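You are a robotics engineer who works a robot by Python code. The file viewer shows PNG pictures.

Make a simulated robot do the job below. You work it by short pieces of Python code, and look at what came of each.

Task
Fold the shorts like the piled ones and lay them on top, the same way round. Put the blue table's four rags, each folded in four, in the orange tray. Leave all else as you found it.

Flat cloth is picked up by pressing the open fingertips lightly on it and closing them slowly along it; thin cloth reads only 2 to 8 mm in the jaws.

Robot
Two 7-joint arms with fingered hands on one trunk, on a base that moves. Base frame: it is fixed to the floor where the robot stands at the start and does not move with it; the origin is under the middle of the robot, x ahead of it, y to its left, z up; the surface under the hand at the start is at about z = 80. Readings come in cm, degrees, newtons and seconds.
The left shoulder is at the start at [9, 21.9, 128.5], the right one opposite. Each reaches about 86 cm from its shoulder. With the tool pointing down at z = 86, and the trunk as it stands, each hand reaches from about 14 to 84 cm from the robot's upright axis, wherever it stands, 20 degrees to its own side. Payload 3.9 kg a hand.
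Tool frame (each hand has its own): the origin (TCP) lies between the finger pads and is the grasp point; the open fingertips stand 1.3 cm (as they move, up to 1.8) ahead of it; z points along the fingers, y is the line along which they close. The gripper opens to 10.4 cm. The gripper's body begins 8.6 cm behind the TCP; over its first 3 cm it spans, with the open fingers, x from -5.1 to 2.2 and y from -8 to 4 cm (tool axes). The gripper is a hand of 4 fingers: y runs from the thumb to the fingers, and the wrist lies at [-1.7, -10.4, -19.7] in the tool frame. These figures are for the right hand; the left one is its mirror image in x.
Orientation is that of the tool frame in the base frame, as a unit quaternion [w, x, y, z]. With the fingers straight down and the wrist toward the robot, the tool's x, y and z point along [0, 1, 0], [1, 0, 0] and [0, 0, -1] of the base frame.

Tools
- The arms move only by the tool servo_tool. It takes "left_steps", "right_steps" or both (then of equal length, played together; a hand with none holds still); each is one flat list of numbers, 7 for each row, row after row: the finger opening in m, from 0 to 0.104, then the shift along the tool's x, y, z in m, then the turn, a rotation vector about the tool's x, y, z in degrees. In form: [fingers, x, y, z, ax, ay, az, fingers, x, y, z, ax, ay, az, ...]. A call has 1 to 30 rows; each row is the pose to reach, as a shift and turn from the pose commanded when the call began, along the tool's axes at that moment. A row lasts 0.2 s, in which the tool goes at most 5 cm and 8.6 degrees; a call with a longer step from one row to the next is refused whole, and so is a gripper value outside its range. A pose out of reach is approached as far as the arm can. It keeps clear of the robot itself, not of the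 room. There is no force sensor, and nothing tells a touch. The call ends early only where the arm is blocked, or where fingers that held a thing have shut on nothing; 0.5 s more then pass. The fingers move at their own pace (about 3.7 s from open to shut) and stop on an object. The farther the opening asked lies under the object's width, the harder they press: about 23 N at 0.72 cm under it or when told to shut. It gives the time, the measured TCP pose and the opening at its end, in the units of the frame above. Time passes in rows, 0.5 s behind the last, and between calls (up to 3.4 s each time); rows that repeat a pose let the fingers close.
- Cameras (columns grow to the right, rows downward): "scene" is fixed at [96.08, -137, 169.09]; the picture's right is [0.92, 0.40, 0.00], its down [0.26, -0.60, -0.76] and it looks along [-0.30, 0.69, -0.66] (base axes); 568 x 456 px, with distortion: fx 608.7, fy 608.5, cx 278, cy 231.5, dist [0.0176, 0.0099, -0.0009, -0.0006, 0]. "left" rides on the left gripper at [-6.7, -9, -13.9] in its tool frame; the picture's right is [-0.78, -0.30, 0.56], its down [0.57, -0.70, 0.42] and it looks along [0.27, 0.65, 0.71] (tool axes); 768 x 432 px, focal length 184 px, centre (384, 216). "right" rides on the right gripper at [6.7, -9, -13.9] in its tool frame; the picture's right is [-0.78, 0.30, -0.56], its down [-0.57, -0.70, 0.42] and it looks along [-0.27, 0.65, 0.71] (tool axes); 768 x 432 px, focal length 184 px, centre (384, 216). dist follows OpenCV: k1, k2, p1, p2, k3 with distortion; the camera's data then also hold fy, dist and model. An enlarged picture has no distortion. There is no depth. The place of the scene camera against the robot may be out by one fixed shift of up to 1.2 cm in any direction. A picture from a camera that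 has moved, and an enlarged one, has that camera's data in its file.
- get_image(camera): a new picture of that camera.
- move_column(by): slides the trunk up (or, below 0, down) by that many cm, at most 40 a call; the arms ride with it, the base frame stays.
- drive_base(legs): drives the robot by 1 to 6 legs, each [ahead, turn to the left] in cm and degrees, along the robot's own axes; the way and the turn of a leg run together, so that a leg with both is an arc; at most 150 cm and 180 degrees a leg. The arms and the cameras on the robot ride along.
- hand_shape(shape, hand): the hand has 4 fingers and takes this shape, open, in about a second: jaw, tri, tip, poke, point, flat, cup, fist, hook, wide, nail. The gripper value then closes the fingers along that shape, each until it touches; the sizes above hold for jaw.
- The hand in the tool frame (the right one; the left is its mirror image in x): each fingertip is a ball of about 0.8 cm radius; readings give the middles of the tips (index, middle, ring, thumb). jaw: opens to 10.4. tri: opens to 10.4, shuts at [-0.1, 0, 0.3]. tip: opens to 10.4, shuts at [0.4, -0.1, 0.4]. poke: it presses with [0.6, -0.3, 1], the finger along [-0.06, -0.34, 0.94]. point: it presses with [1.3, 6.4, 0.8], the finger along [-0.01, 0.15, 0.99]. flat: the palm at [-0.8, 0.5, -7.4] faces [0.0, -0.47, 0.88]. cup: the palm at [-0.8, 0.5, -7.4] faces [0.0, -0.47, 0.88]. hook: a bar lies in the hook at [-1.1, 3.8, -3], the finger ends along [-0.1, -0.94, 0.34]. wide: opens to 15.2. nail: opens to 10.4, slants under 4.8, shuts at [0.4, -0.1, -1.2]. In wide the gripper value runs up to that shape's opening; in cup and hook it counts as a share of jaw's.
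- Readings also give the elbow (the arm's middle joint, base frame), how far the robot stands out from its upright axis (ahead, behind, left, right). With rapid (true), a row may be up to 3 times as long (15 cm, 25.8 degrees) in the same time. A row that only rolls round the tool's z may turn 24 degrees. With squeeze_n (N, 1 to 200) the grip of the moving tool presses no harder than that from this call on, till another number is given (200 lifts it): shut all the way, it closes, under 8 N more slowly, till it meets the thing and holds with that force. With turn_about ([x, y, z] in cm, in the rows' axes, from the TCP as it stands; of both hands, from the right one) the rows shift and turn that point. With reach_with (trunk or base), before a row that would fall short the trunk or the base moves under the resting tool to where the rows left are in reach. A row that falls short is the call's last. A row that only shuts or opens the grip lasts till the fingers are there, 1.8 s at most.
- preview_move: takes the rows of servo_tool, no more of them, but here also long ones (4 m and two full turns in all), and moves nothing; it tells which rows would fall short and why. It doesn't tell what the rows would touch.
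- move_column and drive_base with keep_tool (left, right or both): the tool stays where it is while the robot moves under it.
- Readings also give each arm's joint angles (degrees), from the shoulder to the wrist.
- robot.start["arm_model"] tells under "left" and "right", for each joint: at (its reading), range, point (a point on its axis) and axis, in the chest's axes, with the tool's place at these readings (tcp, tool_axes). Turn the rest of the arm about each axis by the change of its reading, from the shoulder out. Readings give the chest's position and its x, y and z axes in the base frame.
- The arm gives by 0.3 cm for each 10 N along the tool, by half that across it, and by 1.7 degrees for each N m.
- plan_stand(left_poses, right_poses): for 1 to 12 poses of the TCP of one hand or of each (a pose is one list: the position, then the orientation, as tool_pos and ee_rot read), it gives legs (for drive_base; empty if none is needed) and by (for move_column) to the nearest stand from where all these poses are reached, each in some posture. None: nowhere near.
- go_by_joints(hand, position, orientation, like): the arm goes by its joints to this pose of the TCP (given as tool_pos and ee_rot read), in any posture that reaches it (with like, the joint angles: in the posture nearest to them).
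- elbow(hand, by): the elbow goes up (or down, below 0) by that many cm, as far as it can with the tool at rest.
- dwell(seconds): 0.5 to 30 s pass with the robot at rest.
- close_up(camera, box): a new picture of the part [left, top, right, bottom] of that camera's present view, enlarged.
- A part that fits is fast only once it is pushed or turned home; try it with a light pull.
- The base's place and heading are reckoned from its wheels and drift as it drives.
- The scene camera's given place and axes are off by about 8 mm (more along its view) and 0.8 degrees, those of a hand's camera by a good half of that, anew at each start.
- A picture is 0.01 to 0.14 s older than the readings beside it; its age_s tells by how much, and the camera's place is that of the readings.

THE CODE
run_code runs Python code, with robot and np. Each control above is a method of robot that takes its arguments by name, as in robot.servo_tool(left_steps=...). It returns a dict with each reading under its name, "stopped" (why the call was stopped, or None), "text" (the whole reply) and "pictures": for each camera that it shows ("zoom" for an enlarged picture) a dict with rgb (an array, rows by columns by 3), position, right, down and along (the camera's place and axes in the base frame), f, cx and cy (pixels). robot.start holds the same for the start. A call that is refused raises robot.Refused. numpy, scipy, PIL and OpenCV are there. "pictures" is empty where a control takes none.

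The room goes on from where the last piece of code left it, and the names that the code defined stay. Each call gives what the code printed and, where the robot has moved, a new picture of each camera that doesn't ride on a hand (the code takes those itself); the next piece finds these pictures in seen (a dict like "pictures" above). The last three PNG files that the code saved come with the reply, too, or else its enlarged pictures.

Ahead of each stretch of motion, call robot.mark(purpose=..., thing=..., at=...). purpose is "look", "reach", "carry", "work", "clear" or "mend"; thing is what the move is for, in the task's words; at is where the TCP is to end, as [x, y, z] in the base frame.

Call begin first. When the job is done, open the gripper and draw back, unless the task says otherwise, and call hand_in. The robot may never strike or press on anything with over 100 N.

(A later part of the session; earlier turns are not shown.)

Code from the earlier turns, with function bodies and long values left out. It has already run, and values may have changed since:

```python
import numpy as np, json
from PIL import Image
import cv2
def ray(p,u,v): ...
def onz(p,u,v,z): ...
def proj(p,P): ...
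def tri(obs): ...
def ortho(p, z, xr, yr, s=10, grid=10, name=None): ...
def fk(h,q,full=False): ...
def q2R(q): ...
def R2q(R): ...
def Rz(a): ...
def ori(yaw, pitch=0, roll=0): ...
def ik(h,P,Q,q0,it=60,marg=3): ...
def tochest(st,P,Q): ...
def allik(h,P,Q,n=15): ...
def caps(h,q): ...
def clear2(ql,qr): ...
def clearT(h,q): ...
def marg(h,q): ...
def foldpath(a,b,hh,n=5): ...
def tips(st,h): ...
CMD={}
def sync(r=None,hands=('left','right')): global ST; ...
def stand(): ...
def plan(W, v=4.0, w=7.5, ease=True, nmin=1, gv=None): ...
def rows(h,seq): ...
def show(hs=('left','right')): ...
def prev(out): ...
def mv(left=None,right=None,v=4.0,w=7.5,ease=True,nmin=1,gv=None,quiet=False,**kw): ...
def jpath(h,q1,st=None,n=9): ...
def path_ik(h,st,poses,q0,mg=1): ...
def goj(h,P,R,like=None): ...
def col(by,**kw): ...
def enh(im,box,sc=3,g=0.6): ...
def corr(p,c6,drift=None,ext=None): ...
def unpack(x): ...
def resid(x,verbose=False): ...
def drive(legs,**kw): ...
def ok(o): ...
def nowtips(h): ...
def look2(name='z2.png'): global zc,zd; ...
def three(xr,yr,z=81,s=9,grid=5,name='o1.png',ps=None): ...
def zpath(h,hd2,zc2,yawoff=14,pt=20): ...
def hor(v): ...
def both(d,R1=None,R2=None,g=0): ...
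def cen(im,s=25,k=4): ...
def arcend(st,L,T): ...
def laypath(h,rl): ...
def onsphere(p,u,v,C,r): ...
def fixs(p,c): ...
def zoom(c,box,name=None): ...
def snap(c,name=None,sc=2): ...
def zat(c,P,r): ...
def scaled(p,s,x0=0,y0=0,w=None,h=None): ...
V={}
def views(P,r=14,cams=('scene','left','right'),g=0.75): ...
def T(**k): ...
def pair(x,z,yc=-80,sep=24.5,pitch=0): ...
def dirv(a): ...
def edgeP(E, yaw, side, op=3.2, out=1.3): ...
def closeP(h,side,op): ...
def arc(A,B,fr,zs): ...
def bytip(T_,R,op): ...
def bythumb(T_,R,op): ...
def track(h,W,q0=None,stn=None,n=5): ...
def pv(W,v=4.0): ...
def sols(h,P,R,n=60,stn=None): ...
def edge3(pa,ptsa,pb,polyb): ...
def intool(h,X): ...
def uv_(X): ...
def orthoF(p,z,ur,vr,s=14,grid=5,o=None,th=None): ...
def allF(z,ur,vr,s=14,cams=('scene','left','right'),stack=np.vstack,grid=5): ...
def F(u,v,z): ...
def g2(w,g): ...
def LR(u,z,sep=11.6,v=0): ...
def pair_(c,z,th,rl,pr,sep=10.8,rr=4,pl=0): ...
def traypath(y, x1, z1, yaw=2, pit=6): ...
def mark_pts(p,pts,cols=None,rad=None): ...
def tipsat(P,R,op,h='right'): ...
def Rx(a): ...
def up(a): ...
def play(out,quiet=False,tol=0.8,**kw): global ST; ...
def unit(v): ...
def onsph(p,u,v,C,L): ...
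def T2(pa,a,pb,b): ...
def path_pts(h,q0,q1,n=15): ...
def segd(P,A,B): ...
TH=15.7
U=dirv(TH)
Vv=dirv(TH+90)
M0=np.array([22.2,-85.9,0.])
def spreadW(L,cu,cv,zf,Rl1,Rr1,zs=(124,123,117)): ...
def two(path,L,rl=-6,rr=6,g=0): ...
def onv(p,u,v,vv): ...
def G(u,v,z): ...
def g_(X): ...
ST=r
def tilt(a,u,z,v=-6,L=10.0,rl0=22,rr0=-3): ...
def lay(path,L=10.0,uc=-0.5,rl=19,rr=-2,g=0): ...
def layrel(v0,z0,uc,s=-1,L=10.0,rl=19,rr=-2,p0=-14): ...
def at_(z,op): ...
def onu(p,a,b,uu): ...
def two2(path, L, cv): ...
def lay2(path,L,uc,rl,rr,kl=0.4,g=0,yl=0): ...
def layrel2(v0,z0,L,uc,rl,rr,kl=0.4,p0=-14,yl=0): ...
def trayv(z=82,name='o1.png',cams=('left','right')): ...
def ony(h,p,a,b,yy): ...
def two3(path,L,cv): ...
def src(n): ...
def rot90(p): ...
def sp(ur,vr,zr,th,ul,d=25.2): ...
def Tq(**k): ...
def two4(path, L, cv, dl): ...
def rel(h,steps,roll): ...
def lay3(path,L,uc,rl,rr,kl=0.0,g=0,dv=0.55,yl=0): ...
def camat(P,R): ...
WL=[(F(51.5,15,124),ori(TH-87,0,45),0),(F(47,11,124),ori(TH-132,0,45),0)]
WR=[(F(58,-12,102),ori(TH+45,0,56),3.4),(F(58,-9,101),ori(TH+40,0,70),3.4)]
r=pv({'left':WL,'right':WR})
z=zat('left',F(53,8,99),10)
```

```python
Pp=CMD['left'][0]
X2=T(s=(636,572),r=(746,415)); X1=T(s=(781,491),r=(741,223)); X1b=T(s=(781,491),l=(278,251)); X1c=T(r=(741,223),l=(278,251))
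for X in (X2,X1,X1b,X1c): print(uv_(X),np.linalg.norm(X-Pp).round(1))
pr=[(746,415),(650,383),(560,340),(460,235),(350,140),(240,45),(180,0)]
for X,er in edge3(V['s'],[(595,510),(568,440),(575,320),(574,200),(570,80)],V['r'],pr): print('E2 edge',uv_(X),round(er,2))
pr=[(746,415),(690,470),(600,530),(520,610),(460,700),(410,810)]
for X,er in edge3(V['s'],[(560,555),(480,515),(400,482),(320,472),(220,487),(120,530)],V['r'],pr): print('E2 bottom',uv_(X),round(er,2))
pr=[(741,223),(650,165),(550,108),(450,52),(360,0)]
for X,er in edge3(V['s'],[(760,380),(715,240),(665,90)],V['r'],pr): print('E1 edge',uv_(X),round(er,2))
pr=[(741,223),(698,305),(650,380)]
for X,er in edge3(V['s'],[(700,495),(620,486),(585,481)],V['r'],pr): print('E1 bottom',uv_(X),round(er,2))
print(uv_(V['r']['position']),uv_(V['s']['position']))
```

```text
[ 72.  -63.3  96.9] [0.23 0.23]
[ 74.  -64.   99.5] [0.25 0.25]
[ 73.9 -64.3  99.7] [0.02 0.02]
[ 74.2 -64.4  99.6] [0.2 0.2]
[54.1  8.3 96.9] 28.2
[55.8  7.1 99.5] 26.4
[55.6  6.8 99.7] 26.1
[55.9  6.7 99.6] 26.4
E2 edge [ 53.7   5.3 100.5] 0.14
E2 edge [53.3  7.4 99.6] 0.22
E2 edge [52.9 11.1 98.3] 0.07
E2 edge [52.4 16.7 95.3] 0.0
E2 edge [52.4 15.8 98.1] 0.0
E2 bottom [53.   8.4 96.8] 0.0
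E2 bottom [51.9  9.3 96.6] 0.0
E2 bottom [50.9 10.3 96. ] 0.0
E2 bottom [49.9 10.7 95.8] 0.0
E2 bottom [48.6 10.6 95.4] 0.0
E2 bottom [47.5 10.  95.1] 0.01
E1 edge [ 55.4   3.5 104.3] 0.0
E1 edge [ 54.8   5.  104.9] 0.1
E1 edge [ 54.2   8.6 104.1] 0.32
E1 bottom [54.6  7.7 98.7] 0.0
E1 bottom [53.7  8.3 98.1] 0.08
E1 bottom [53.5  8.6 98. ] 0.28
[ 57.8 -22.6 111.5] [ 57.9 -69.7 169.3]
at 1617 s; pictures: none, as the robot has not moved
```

```python
Rr=ori(TH+55,0,70)
W=[bytip(F(56.6,1.5,100),ori(TH+51,0,70),3.4),bytip(F(55.1,6.0,99.7),Rr,3.4),bytip(F(55.0,9.0,99.6),Rr,3.4)]
track('right',W); r=pv({'right':W})
if 'every row is in reach' in r['text']:
    robot.mark(purpose='reach',thing='yellow rag',at=[float(x) for x in W[-1][0]])
    mv(right=W,v=[2.5,1.5,0.7])
    print([uv_(t).tolist() for t in tips(ST,'right')])
    views(F(53,9,99),r=6,cams=('scene','right'))
```

```text
right [ 76. -72. 100.] [ 44  28 -24  73 114 -82   4] 0.0
right [ 73. -68. 100.] [ 45  22 -24  71 110 -83   4] 0.0
right [ 72. -65. 100.] [ 46  19 -26  70 108 -81   5] 0.0
every row is in reach
right fingertips at the last pose, as now bent (base frame): [[72.1, -62.6, 100.4], [72.7, -62.8, 98.5], [73.7, -63.0, 96.6], [70.9, -67.4, 99.6]]
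right [71.95, -65.07, 99.63] err [-0.27 -0.24 -0.1 ] rot 0.6 gap 3.32 q [57, 32, -50, 68, 134, -69, -4] tipz [100.3   98.5   96.64  99.57]
[[54.3, 9.0, 100.3], [54.8, 8.6, 98.5], [55.7, 8.1, 96.6], [51.8, 4.6, 99.6]]
at 1621 s; pictures: scene, vs.png, vr.png
```

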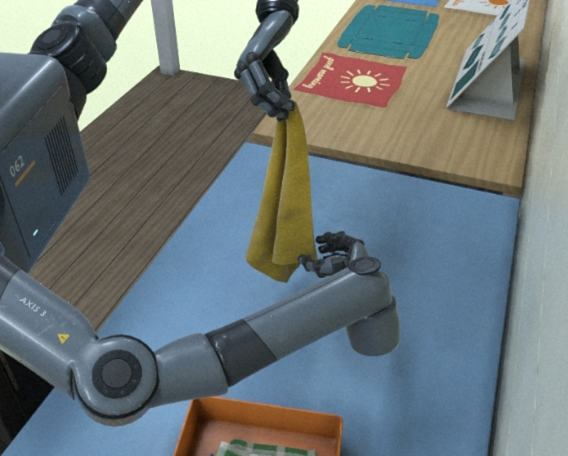

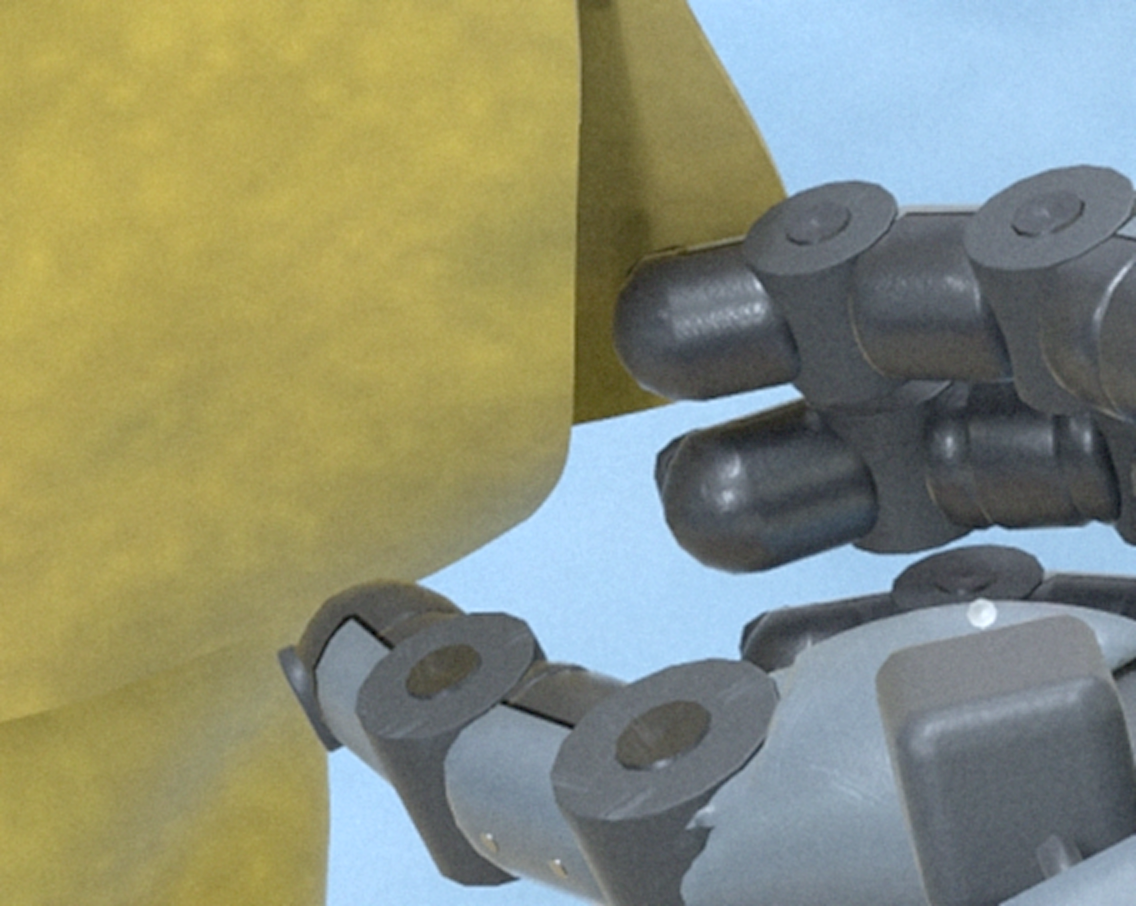

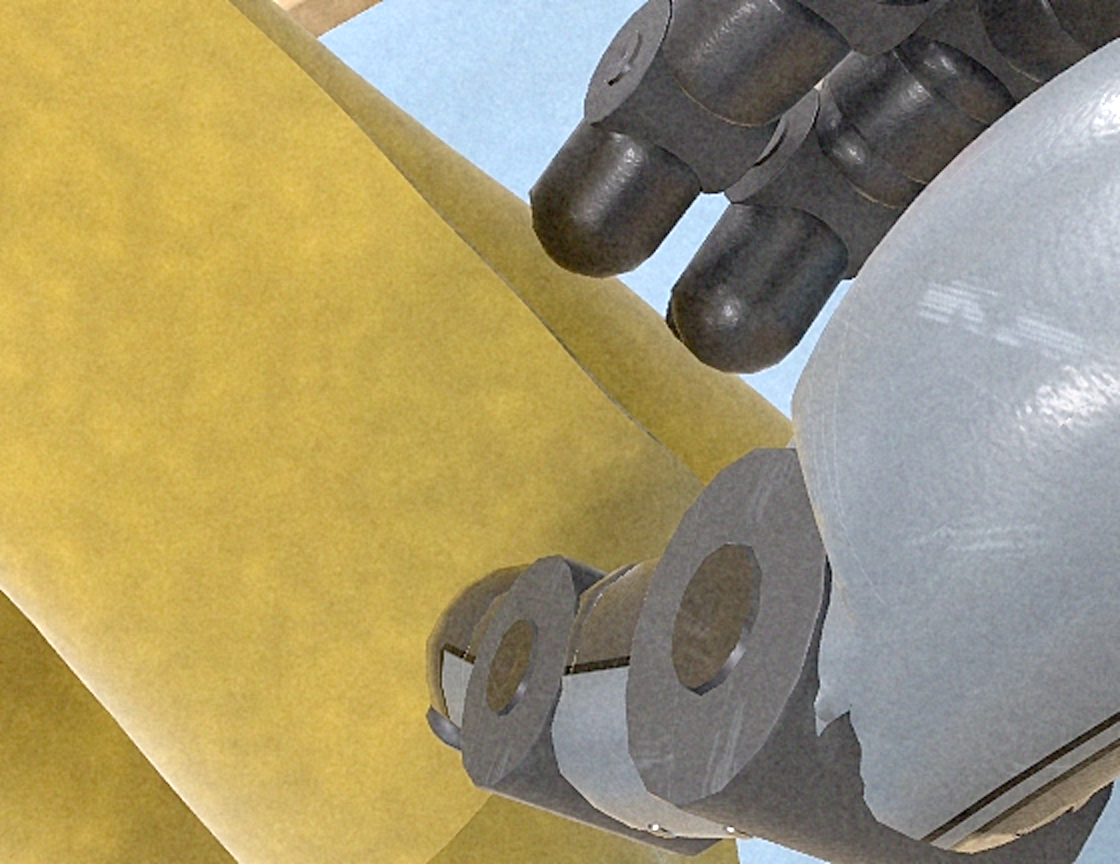

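```python
views(F(50,10,100),r=14)
```

```text
at 1626 s; pictures: vs.png, vl.png, vr.png
```

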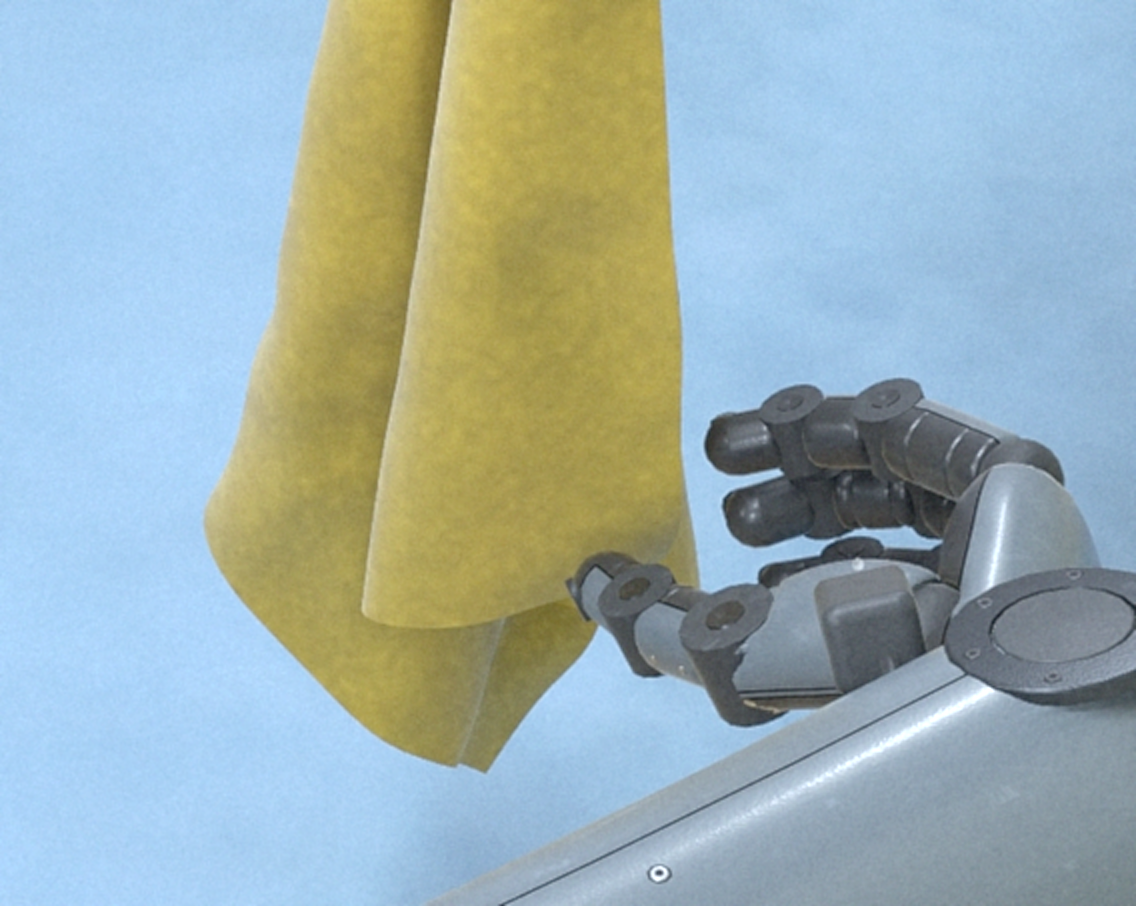

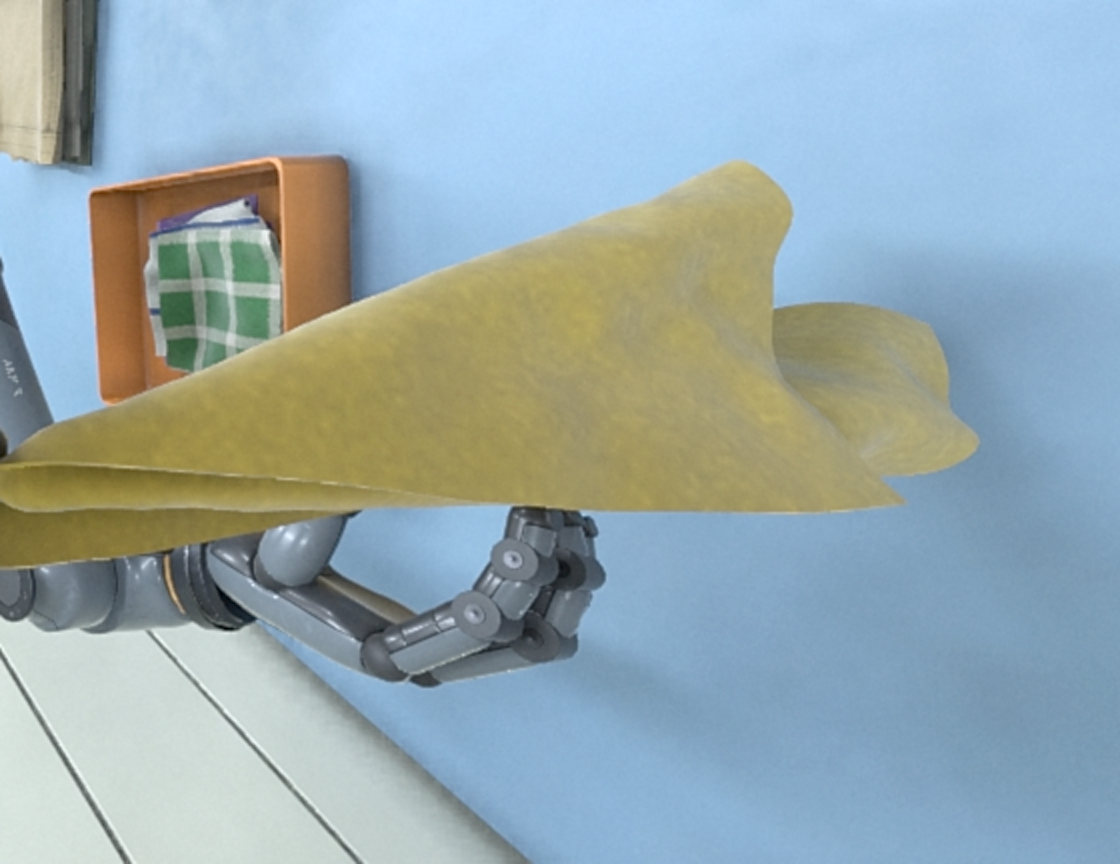

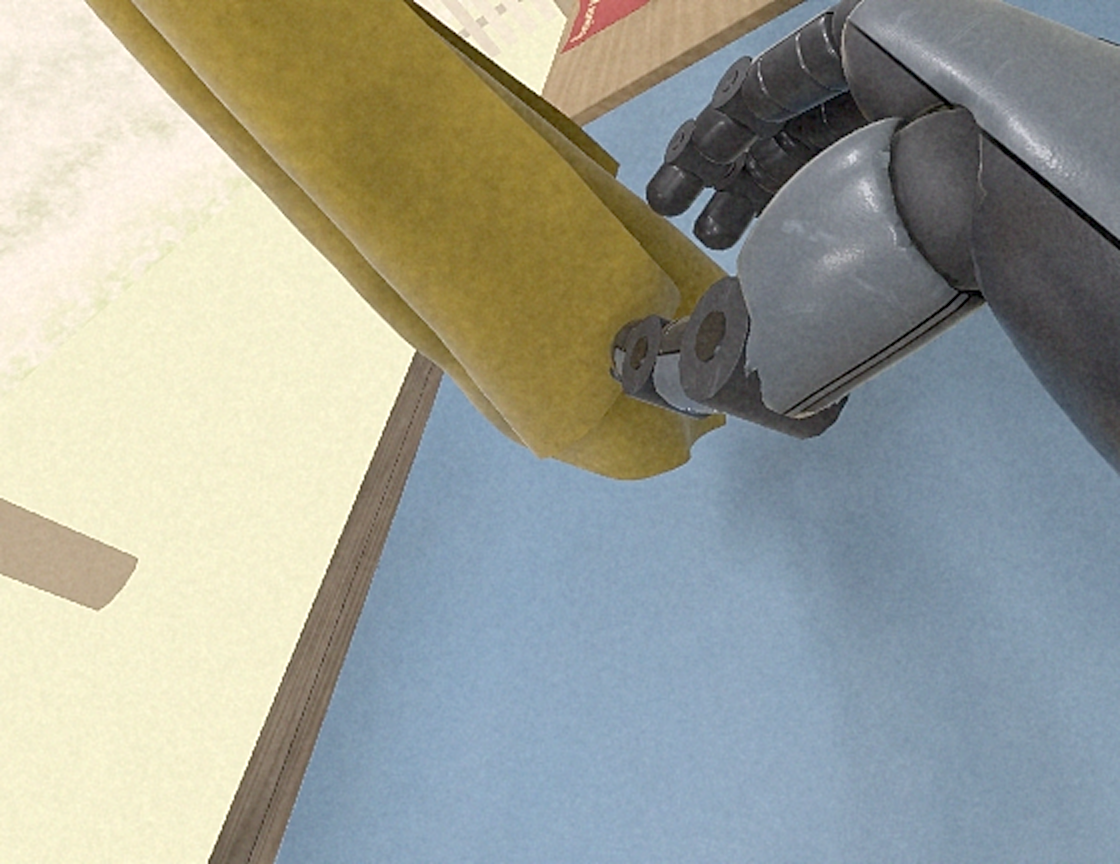

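```python
views(F(51.5,8,98.5),r=6,cams=('scene','right'))
for c in 'sr':
    a=V[c]['rgb'].astype(np.float32); b=cv2.GaussianBlur(a,(0,0),2); u=cv2.GaussianBlur(a,(0,0),25)
    Image.fromarray(np.clip(b+1.5*(b-u),0,255).astype(np.uint8)).save(f'v{c}.png')
z=zat('left',F(52,10,102),14); V['l']=z; Image.fromarray(z['rgb']).save('vl.png'); print(uv_(z['position']))
```

```text
[ 42.1  27.5 129.4]
at 1627 s; pictures: vs.png, vr.png, vl.png
```

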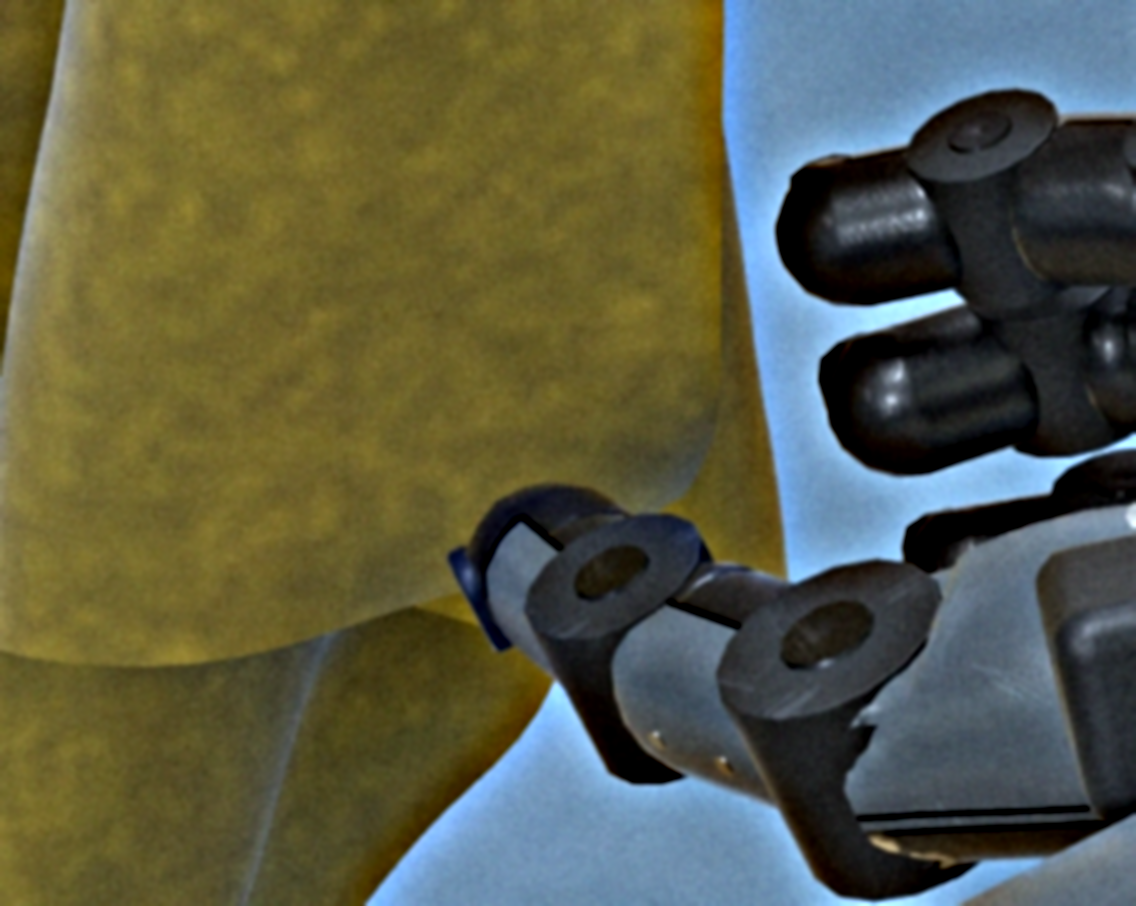

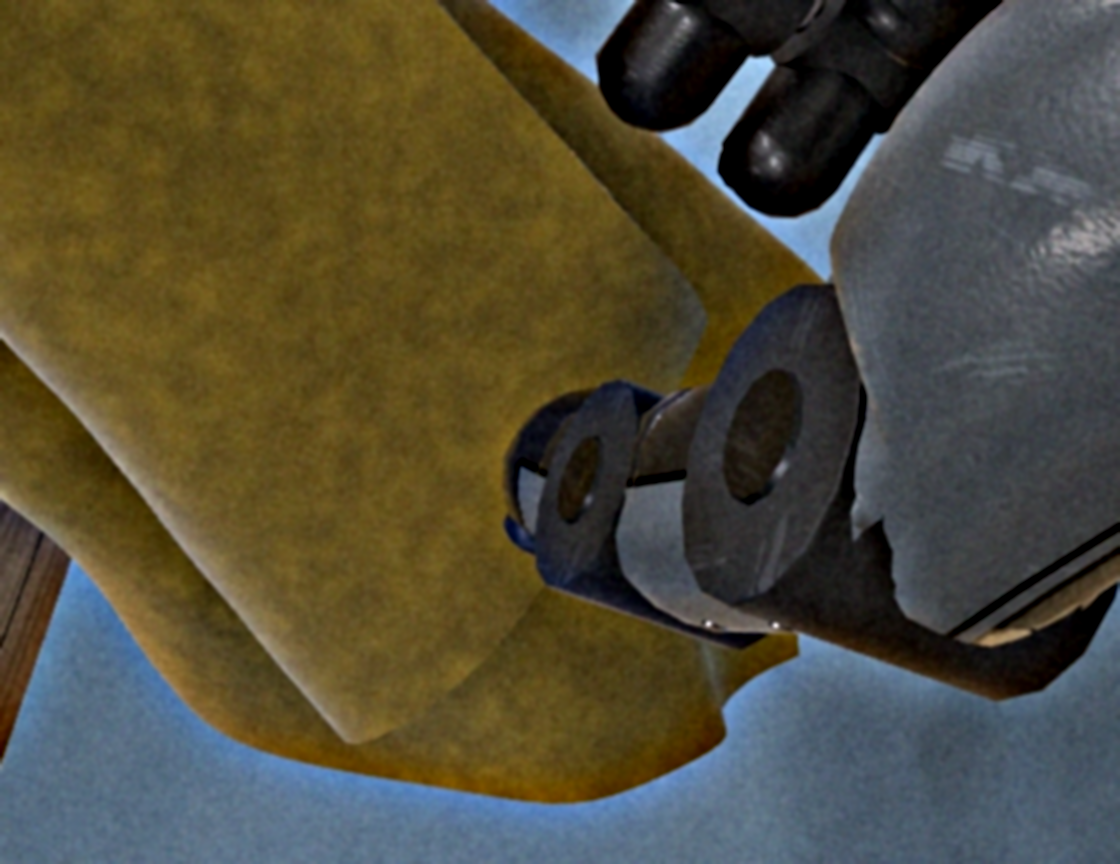

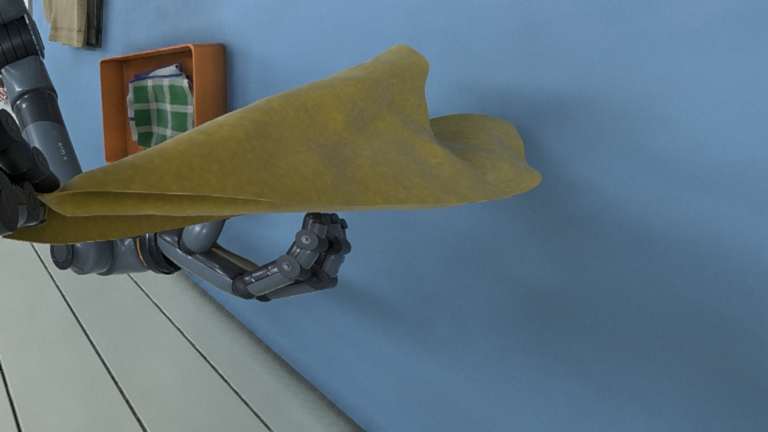

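```python
X2=T(s=(698,478),r=(706,320)); print(uv_(X2),np.linalg.norm(X2-Pp).round(1))
pr=[(706,320),(682,388),(610,500),(540,590),(450,690),(355,743)]
for X,er in edge3(V['s'],[(680,498),(440,597),(330,635),(200,662),(60,660)],V['r'],pr): print('E2 bottom',uv_(X),round(er,2))
views(F(50,10,100),r=14)
for px in [(682,370),(670,250),(662,50)]:
    print(px,[np.round(onv(V['s'],*px,vv),1).tolist() for vv in (7,9,11)])
```

```text
[ 70.1 -62.   96.1] [0.15 0.15]
[52.6 10.1 96.1] 28.5
E2 bottom [52.4 10.6 95.5] 0.02
E2 bottom [50.  10.8 93.6] 0.0
E2 bottom [49.   9.7 94. ] 0.0
E2 bottom [47.6  9.7 93.4] 0.0
E2 bottom [45.4 14.5 88.7] 0.0
(682, 370) [[52.9, 7.0, 104.5], [52.8, 9.0, 102.8], [52.7, 11.0, 101.1]]
(670, 250) [[52.5, 7.0, 107.9], [52.4, 9.0, 106.3], [52.3, 11.0, 104.7]]
(662, 50) [[52.2, 7.0, 113.2], [52.0, 9.0, 111.8], [51.9, 11.0, 110.3]]
at 1627 s; pictures: vs.png, vl.png, vr.png
```

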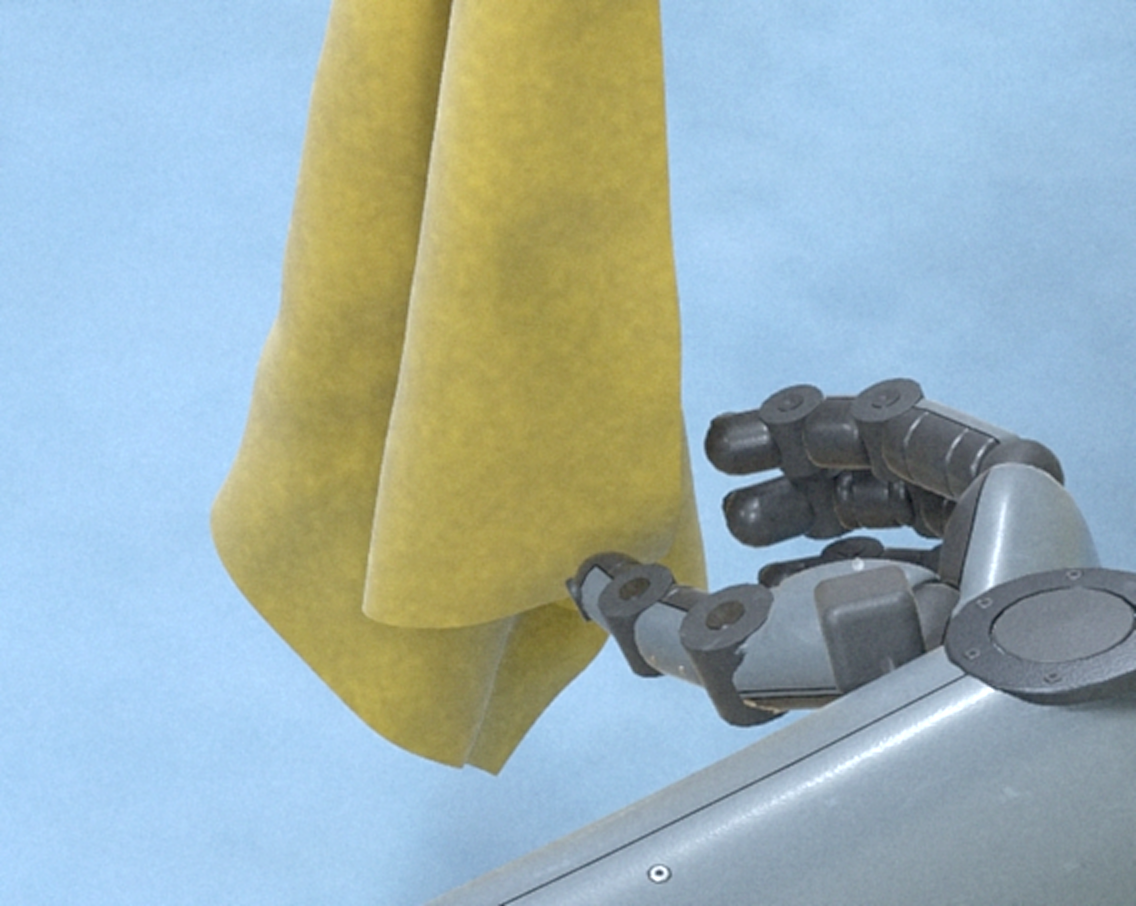

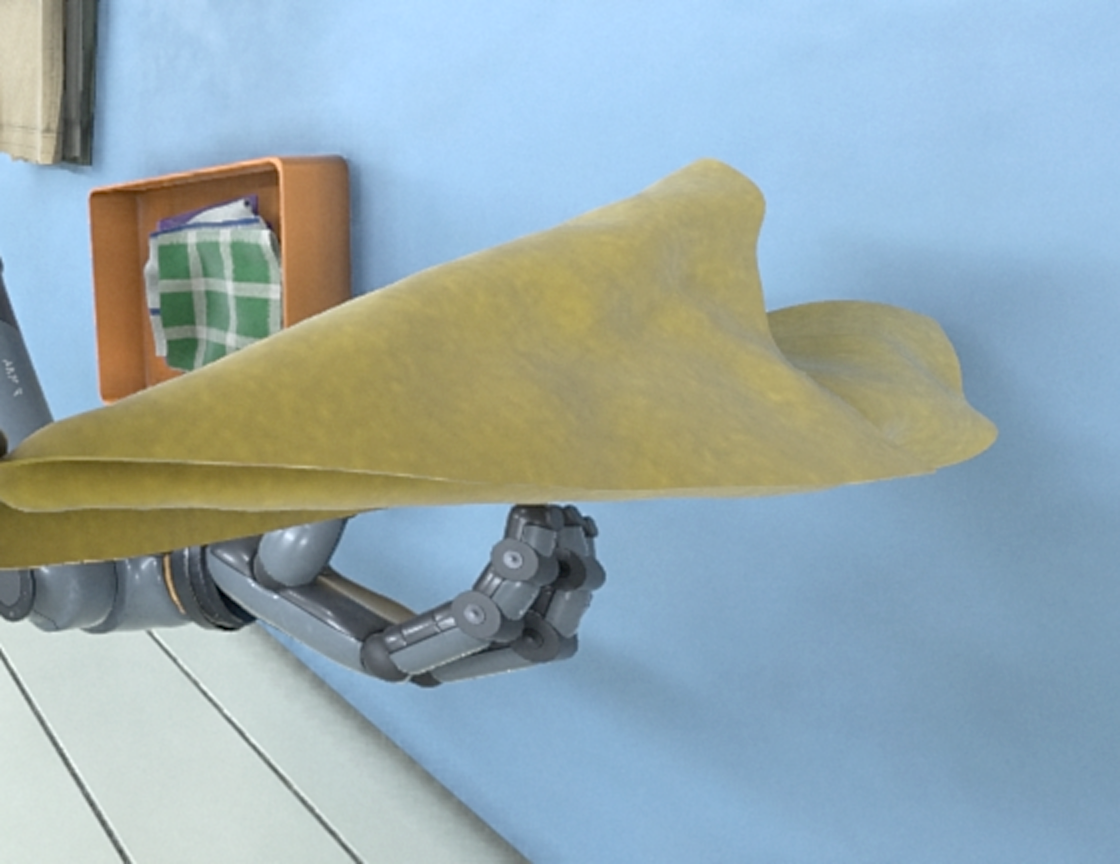

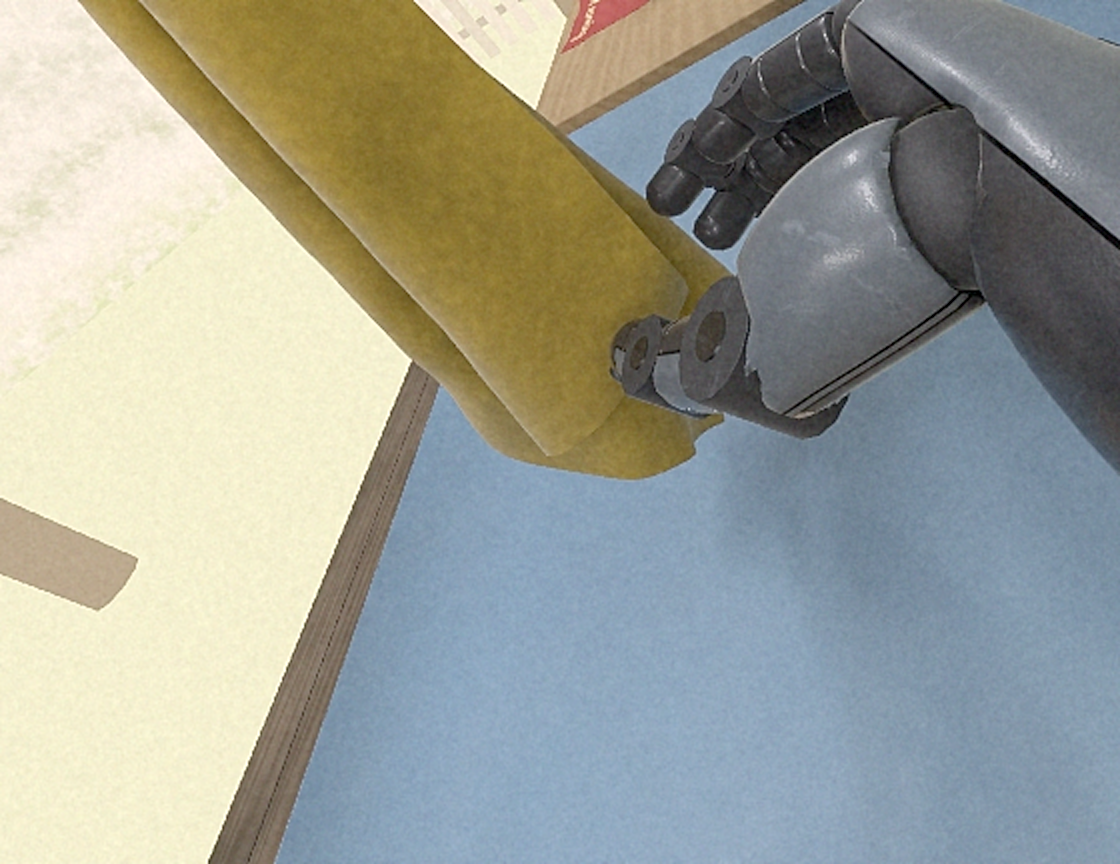

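```python
def cutline(p,poly,z):
    # silhouette polyline -> points on plane z (F coords)
    poly=np.array(poly,float); t=np.linspace(0,len(poly)-1,60)
    B=np.c_[np.interp(t,np.arange(len(poly)),poly[:,0]),np.interp(t,np.arange(len(poly)),poly[:,1])]
    out=[]
    for b in B:
        X=onz(p,b[0],b[1],z)
        if (X-p['position'])@p['along']>0: out.append([(X[:2]-M0[:2])@U[:2],(X[:2]-M0[:2])@Vv[:2]])
    return np.array(out)
sil={'edge s':('s',[(660,0),(665,150),(673,260),(681,350),(682,420),(679,500),(672,540)],(255,0,0)),
 'edge r':('r',[(395,0),(480,70),(550,130),(600,185),(650,245),(688,290)],(255,120,0)),
 'edge l':('l',[(0,568),(100,558),(200,544),(300,524),(375,508)],(200,0,200)),
 'lobe s':('s',[(682,410),(692,480),(701,540),(708,590)],(0,0,255)),
 'lobe r':('r',[(550,125),(600,165),(650,208),(700,250),(732,278)],(0,160,255)),
 'lobe l':('l',[(30,510),(200,508),(400,508),(560,504),(700,497),(830,487),(940,467)],(0,160,0))}
ims=[]
for z in (98,101,105,111):
    im=np.full((560,400,3),255,np.uint8); s=28
    f=lambda u,v:(int((u-45)*s),int((22-v)*s))
    for u in range(46,60,2): cv2.line(im,f(u,2),f(u,22),(225,225,225)); cv2.putText(im,str(u),(f(u,2)[0],555),0,0.4,(0,0,0))
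    for v in range(2,23,2): cv2.line(im,f(45,v),f(60,v),(225,225,225)); cv2.putText(im,str(v),(0,f(45,v)[1]),0,0.4,(0,0,0))
    for k,(c,poly,col) in sil.items():
        Q_=cutline(V[c],poly,z); Q_=Q_[(np.abs(Q_)<200).all(1)]
        if len(Q_)>1: cv2.polylines(im,[np.array([f(*q) for q in Q_],np.int32)],False,col,2)
    cv2.putText(im,f'z={z}',(150,20),0,0.6,(0,0,0),2); ims.append(im)
Image.fromarray(np.hstack(ims)).save('o1.png')
```

```text
Traceback (most recent call last):
  File "code584", line 23, in <module>
    Q_=cutline(V[c],poly,z); Q_=Q_[(np.abs(Q_)<200).all(1)]
                                   ~~~~~~~~~~~~~~~~~~~~^^^
numpy.exceptions.AxisError: axis 1 is out of bounds for array of dimension 1
at 1627 s; pictures: none, as the robot has not moved
```

```python
ims=[]
for z in (98,101,105,111):
    im=np.full((560,400,3),255,np.uint8); s=28
    f=lambda u,v:(int((u-45)*s),int((22-v)*s))
    for u in range(46,60,2): cv2.line(im,f(u,2),f(u,22),(225,225,225)); cv2.putText(im,str(u),(f(u,2)[0],555),0,0.4,(0,0,0))
    for v in range(2,23,2): cv2.line(im,f(45,v),f(60,v),(225,225,225)); cv2.putText(im,str(v),(0,f(45,v)[1]),0,0.4,(0,0,0))
    for k,(c,poly,col) in sil.items():
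        Q_=cutline(V[c],poly,z)
        if len(Q_)<2: continue
        Q_=Q_[(np.abs(Q_)<200).all(1)]
        if len(Q_)>1: cv2.polylines(im,[np.array([f(*q) for q in Q_],np.int32)],False,col,2)
    cv2.putText(im,f'z={z}',(150,20),0,0.6,(0,0,0),2); ims.append(im)
Image.fromarray(np.hstack(ims)).save('o1.png'); print(uv_(V['r']['position']))
```

```text
[ 57.   -6.4 110.1]
at 1627 s; pictures: o1.png
```

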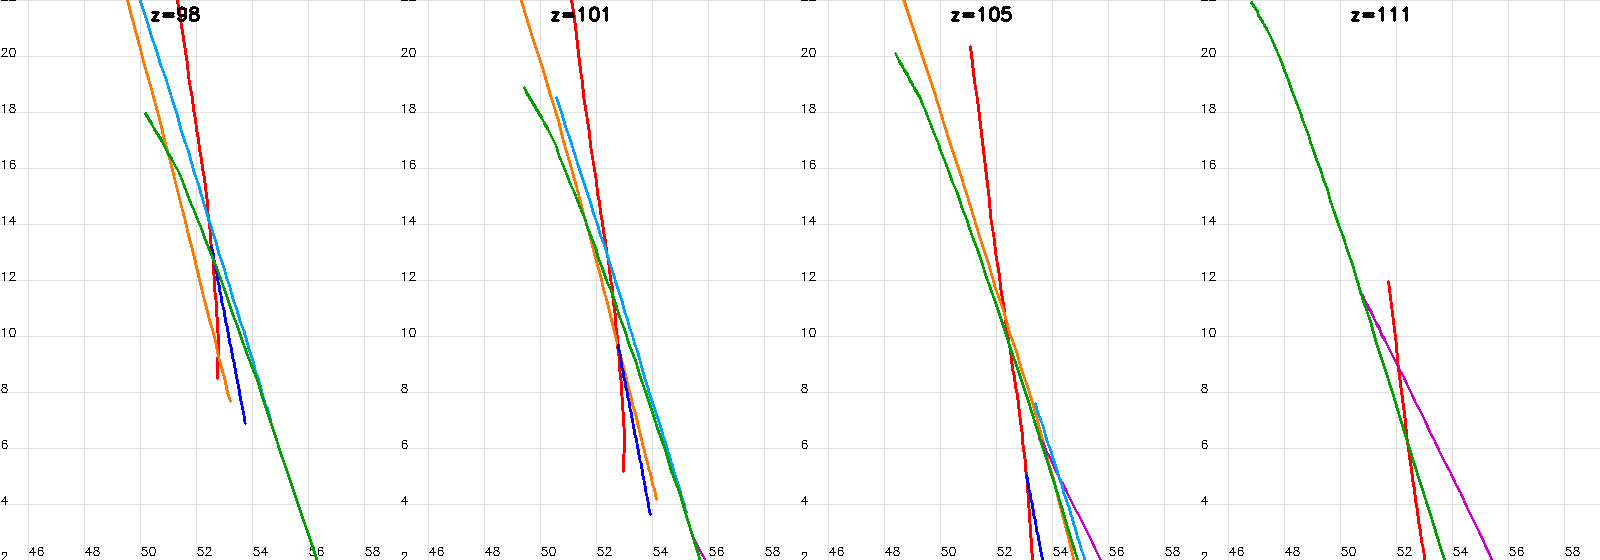

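```python
Rr=ori(TH+72,0,70)
W=[bytip(F(55.4,10.6,102.3),ori(TH+68,0,70),3.4),bytip(F(53.5,11.3,102.4),Rr,3.4),bytip(F(51.0,11.2,102.2),Rr,3.4)]
track('right',W); r=pv({'right':W})
if 'every row is in reach' in r['text']:
    robot.mark(purpose='reach',thing='yellow rag',at=[float(x) for x in W[-1][0]])
    mv(right=W,v=[1.5,0.9,0.6],w=5)
    print([uv_(t).tolist() for t in tips(ST,'right')])
    views(F(51,10,100),r=7,cams=('scene','right'))
```

```text
right [ 73. -63. 102.] [ 64  12 -29  43 115 -94  -7] 0.0
right [ 71. -63. 103.] [ 64  11 -29  45 115 -96  -7] 0.0
right [ 69. -64. 102.] [ 57  16 -32  59 117 -92  -1] 0.0
every row is in reach
right fingertips at the last pose, as now bent (base frame): [[67.7, -61.7, 103.0], [68.3, -61.7, 101.1], [69.3, -61.6, 99.2], [67.9, -66.7, 102.2]]
right [68.28, -64.07, 102.24] err [-0.24 -0.24 -0.09] rot 0.3 gap 3.32 q [65, 24, -50, 58, 136, -85, -8] tipz [102.91 101.05  99.24 102.19]
[[50.3, 11.0, 102.9], [51.0, 10.9, 101.1], [51.9, 10.6, 99.2], [49.2, 6.2, 102.2]]
at 1630 s; pictures: scene, vs.png, vr.png
```

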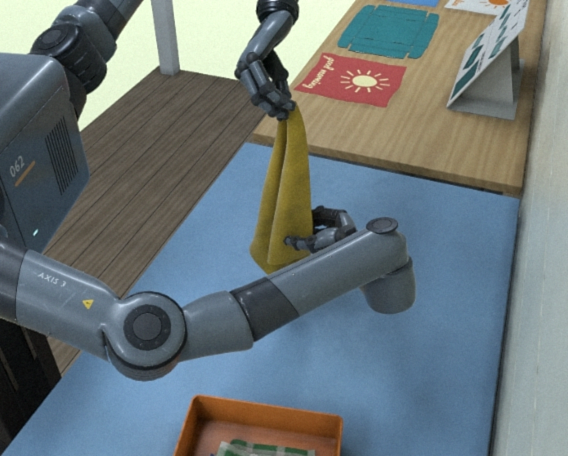

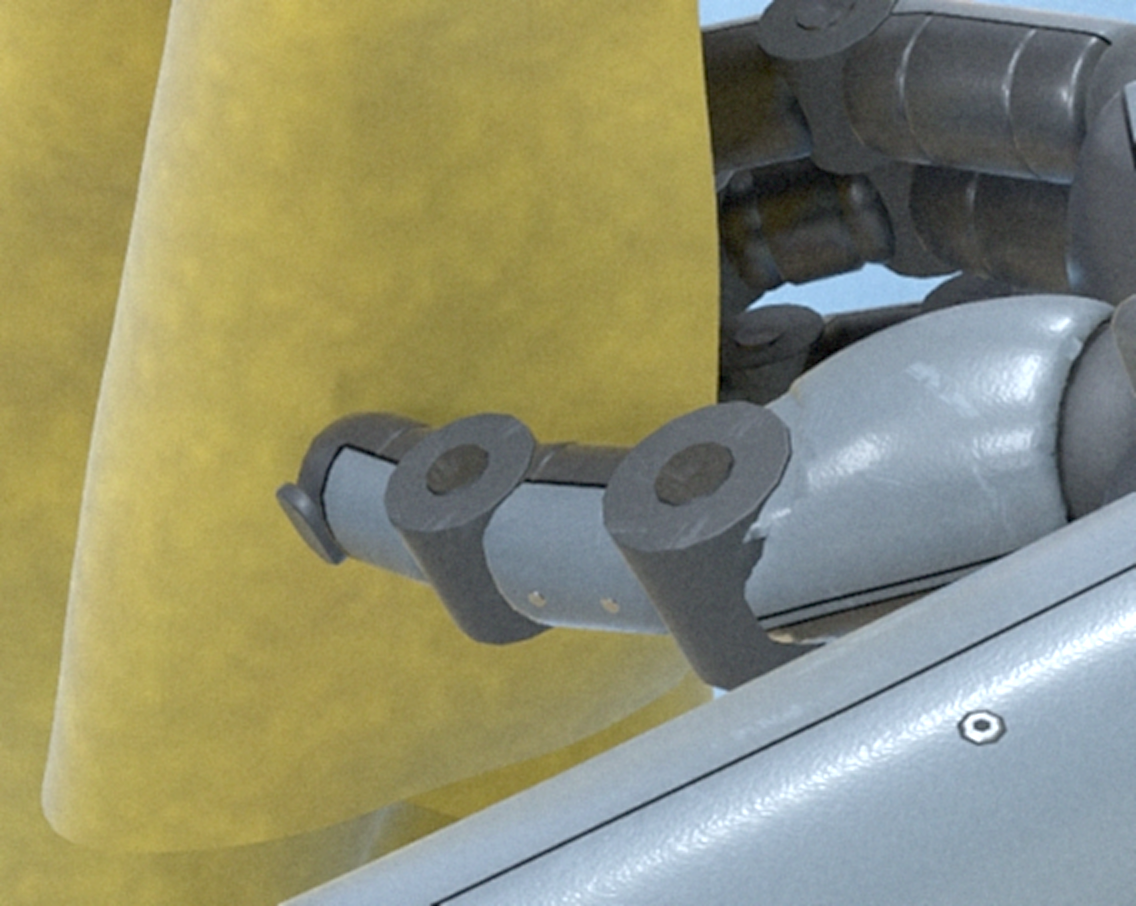

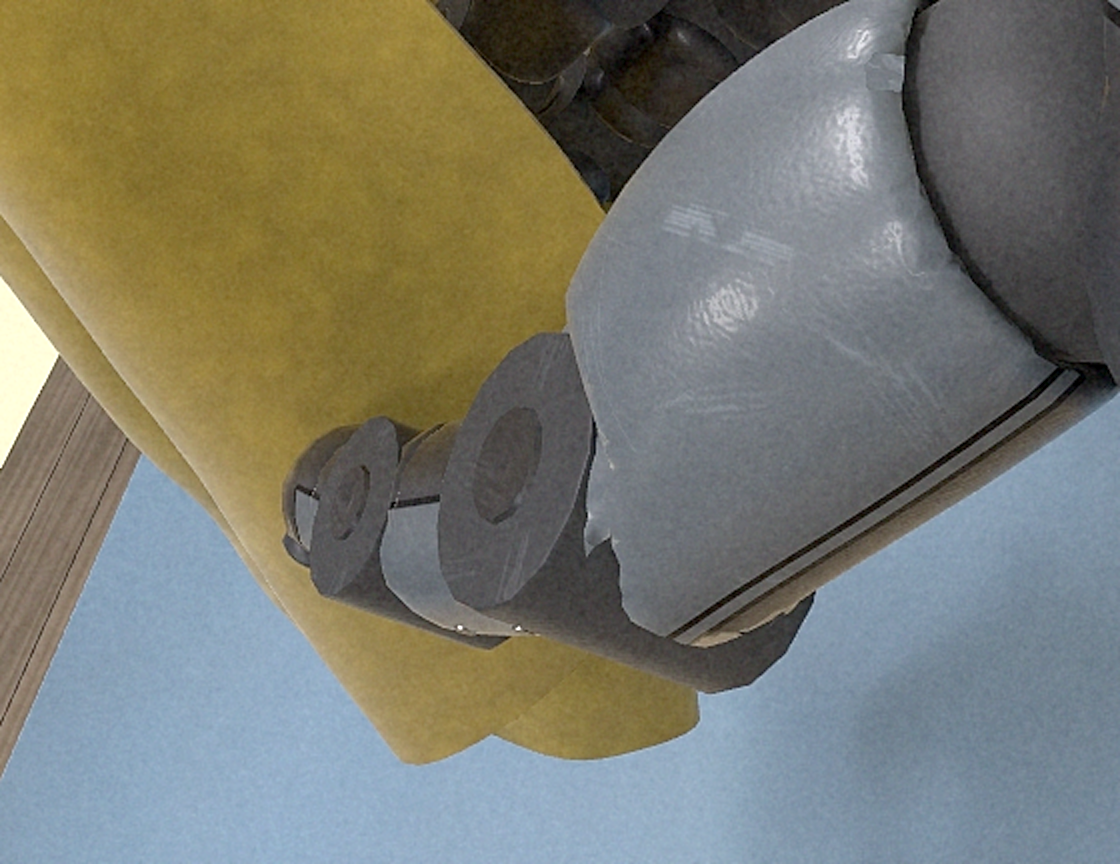

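```python
W=[bytip(F(51.0,11.0,98.2),Rr,3.4)]
robot.mark(purpose='reach',thing='yellow rag',at=[float(x) for x in W[-1][0]])
mv(right=W,v=1.0)
print([uv_(t).tolist() for t in tips(ST,'right')])
views(F(51,10,97.5),r=6,cams=('scene','right'))
```

```text
right [68.31, -64.26, 98.18] err [-0.27 -0.24 -0.15] rot 0.3 gap 3.32 q [63, 20, -50, 52, 133, -86, -12] tipz [98.85 96.99 95.18 98.13]
[[50.3, 10.9, 98.8], [51.0, 10.7, 97.0], [51.9, 10.5, 95.2], [49.2, 6.0, 98.1]]
at 1632 s; pictures: scene, vs.png, vr.png
```

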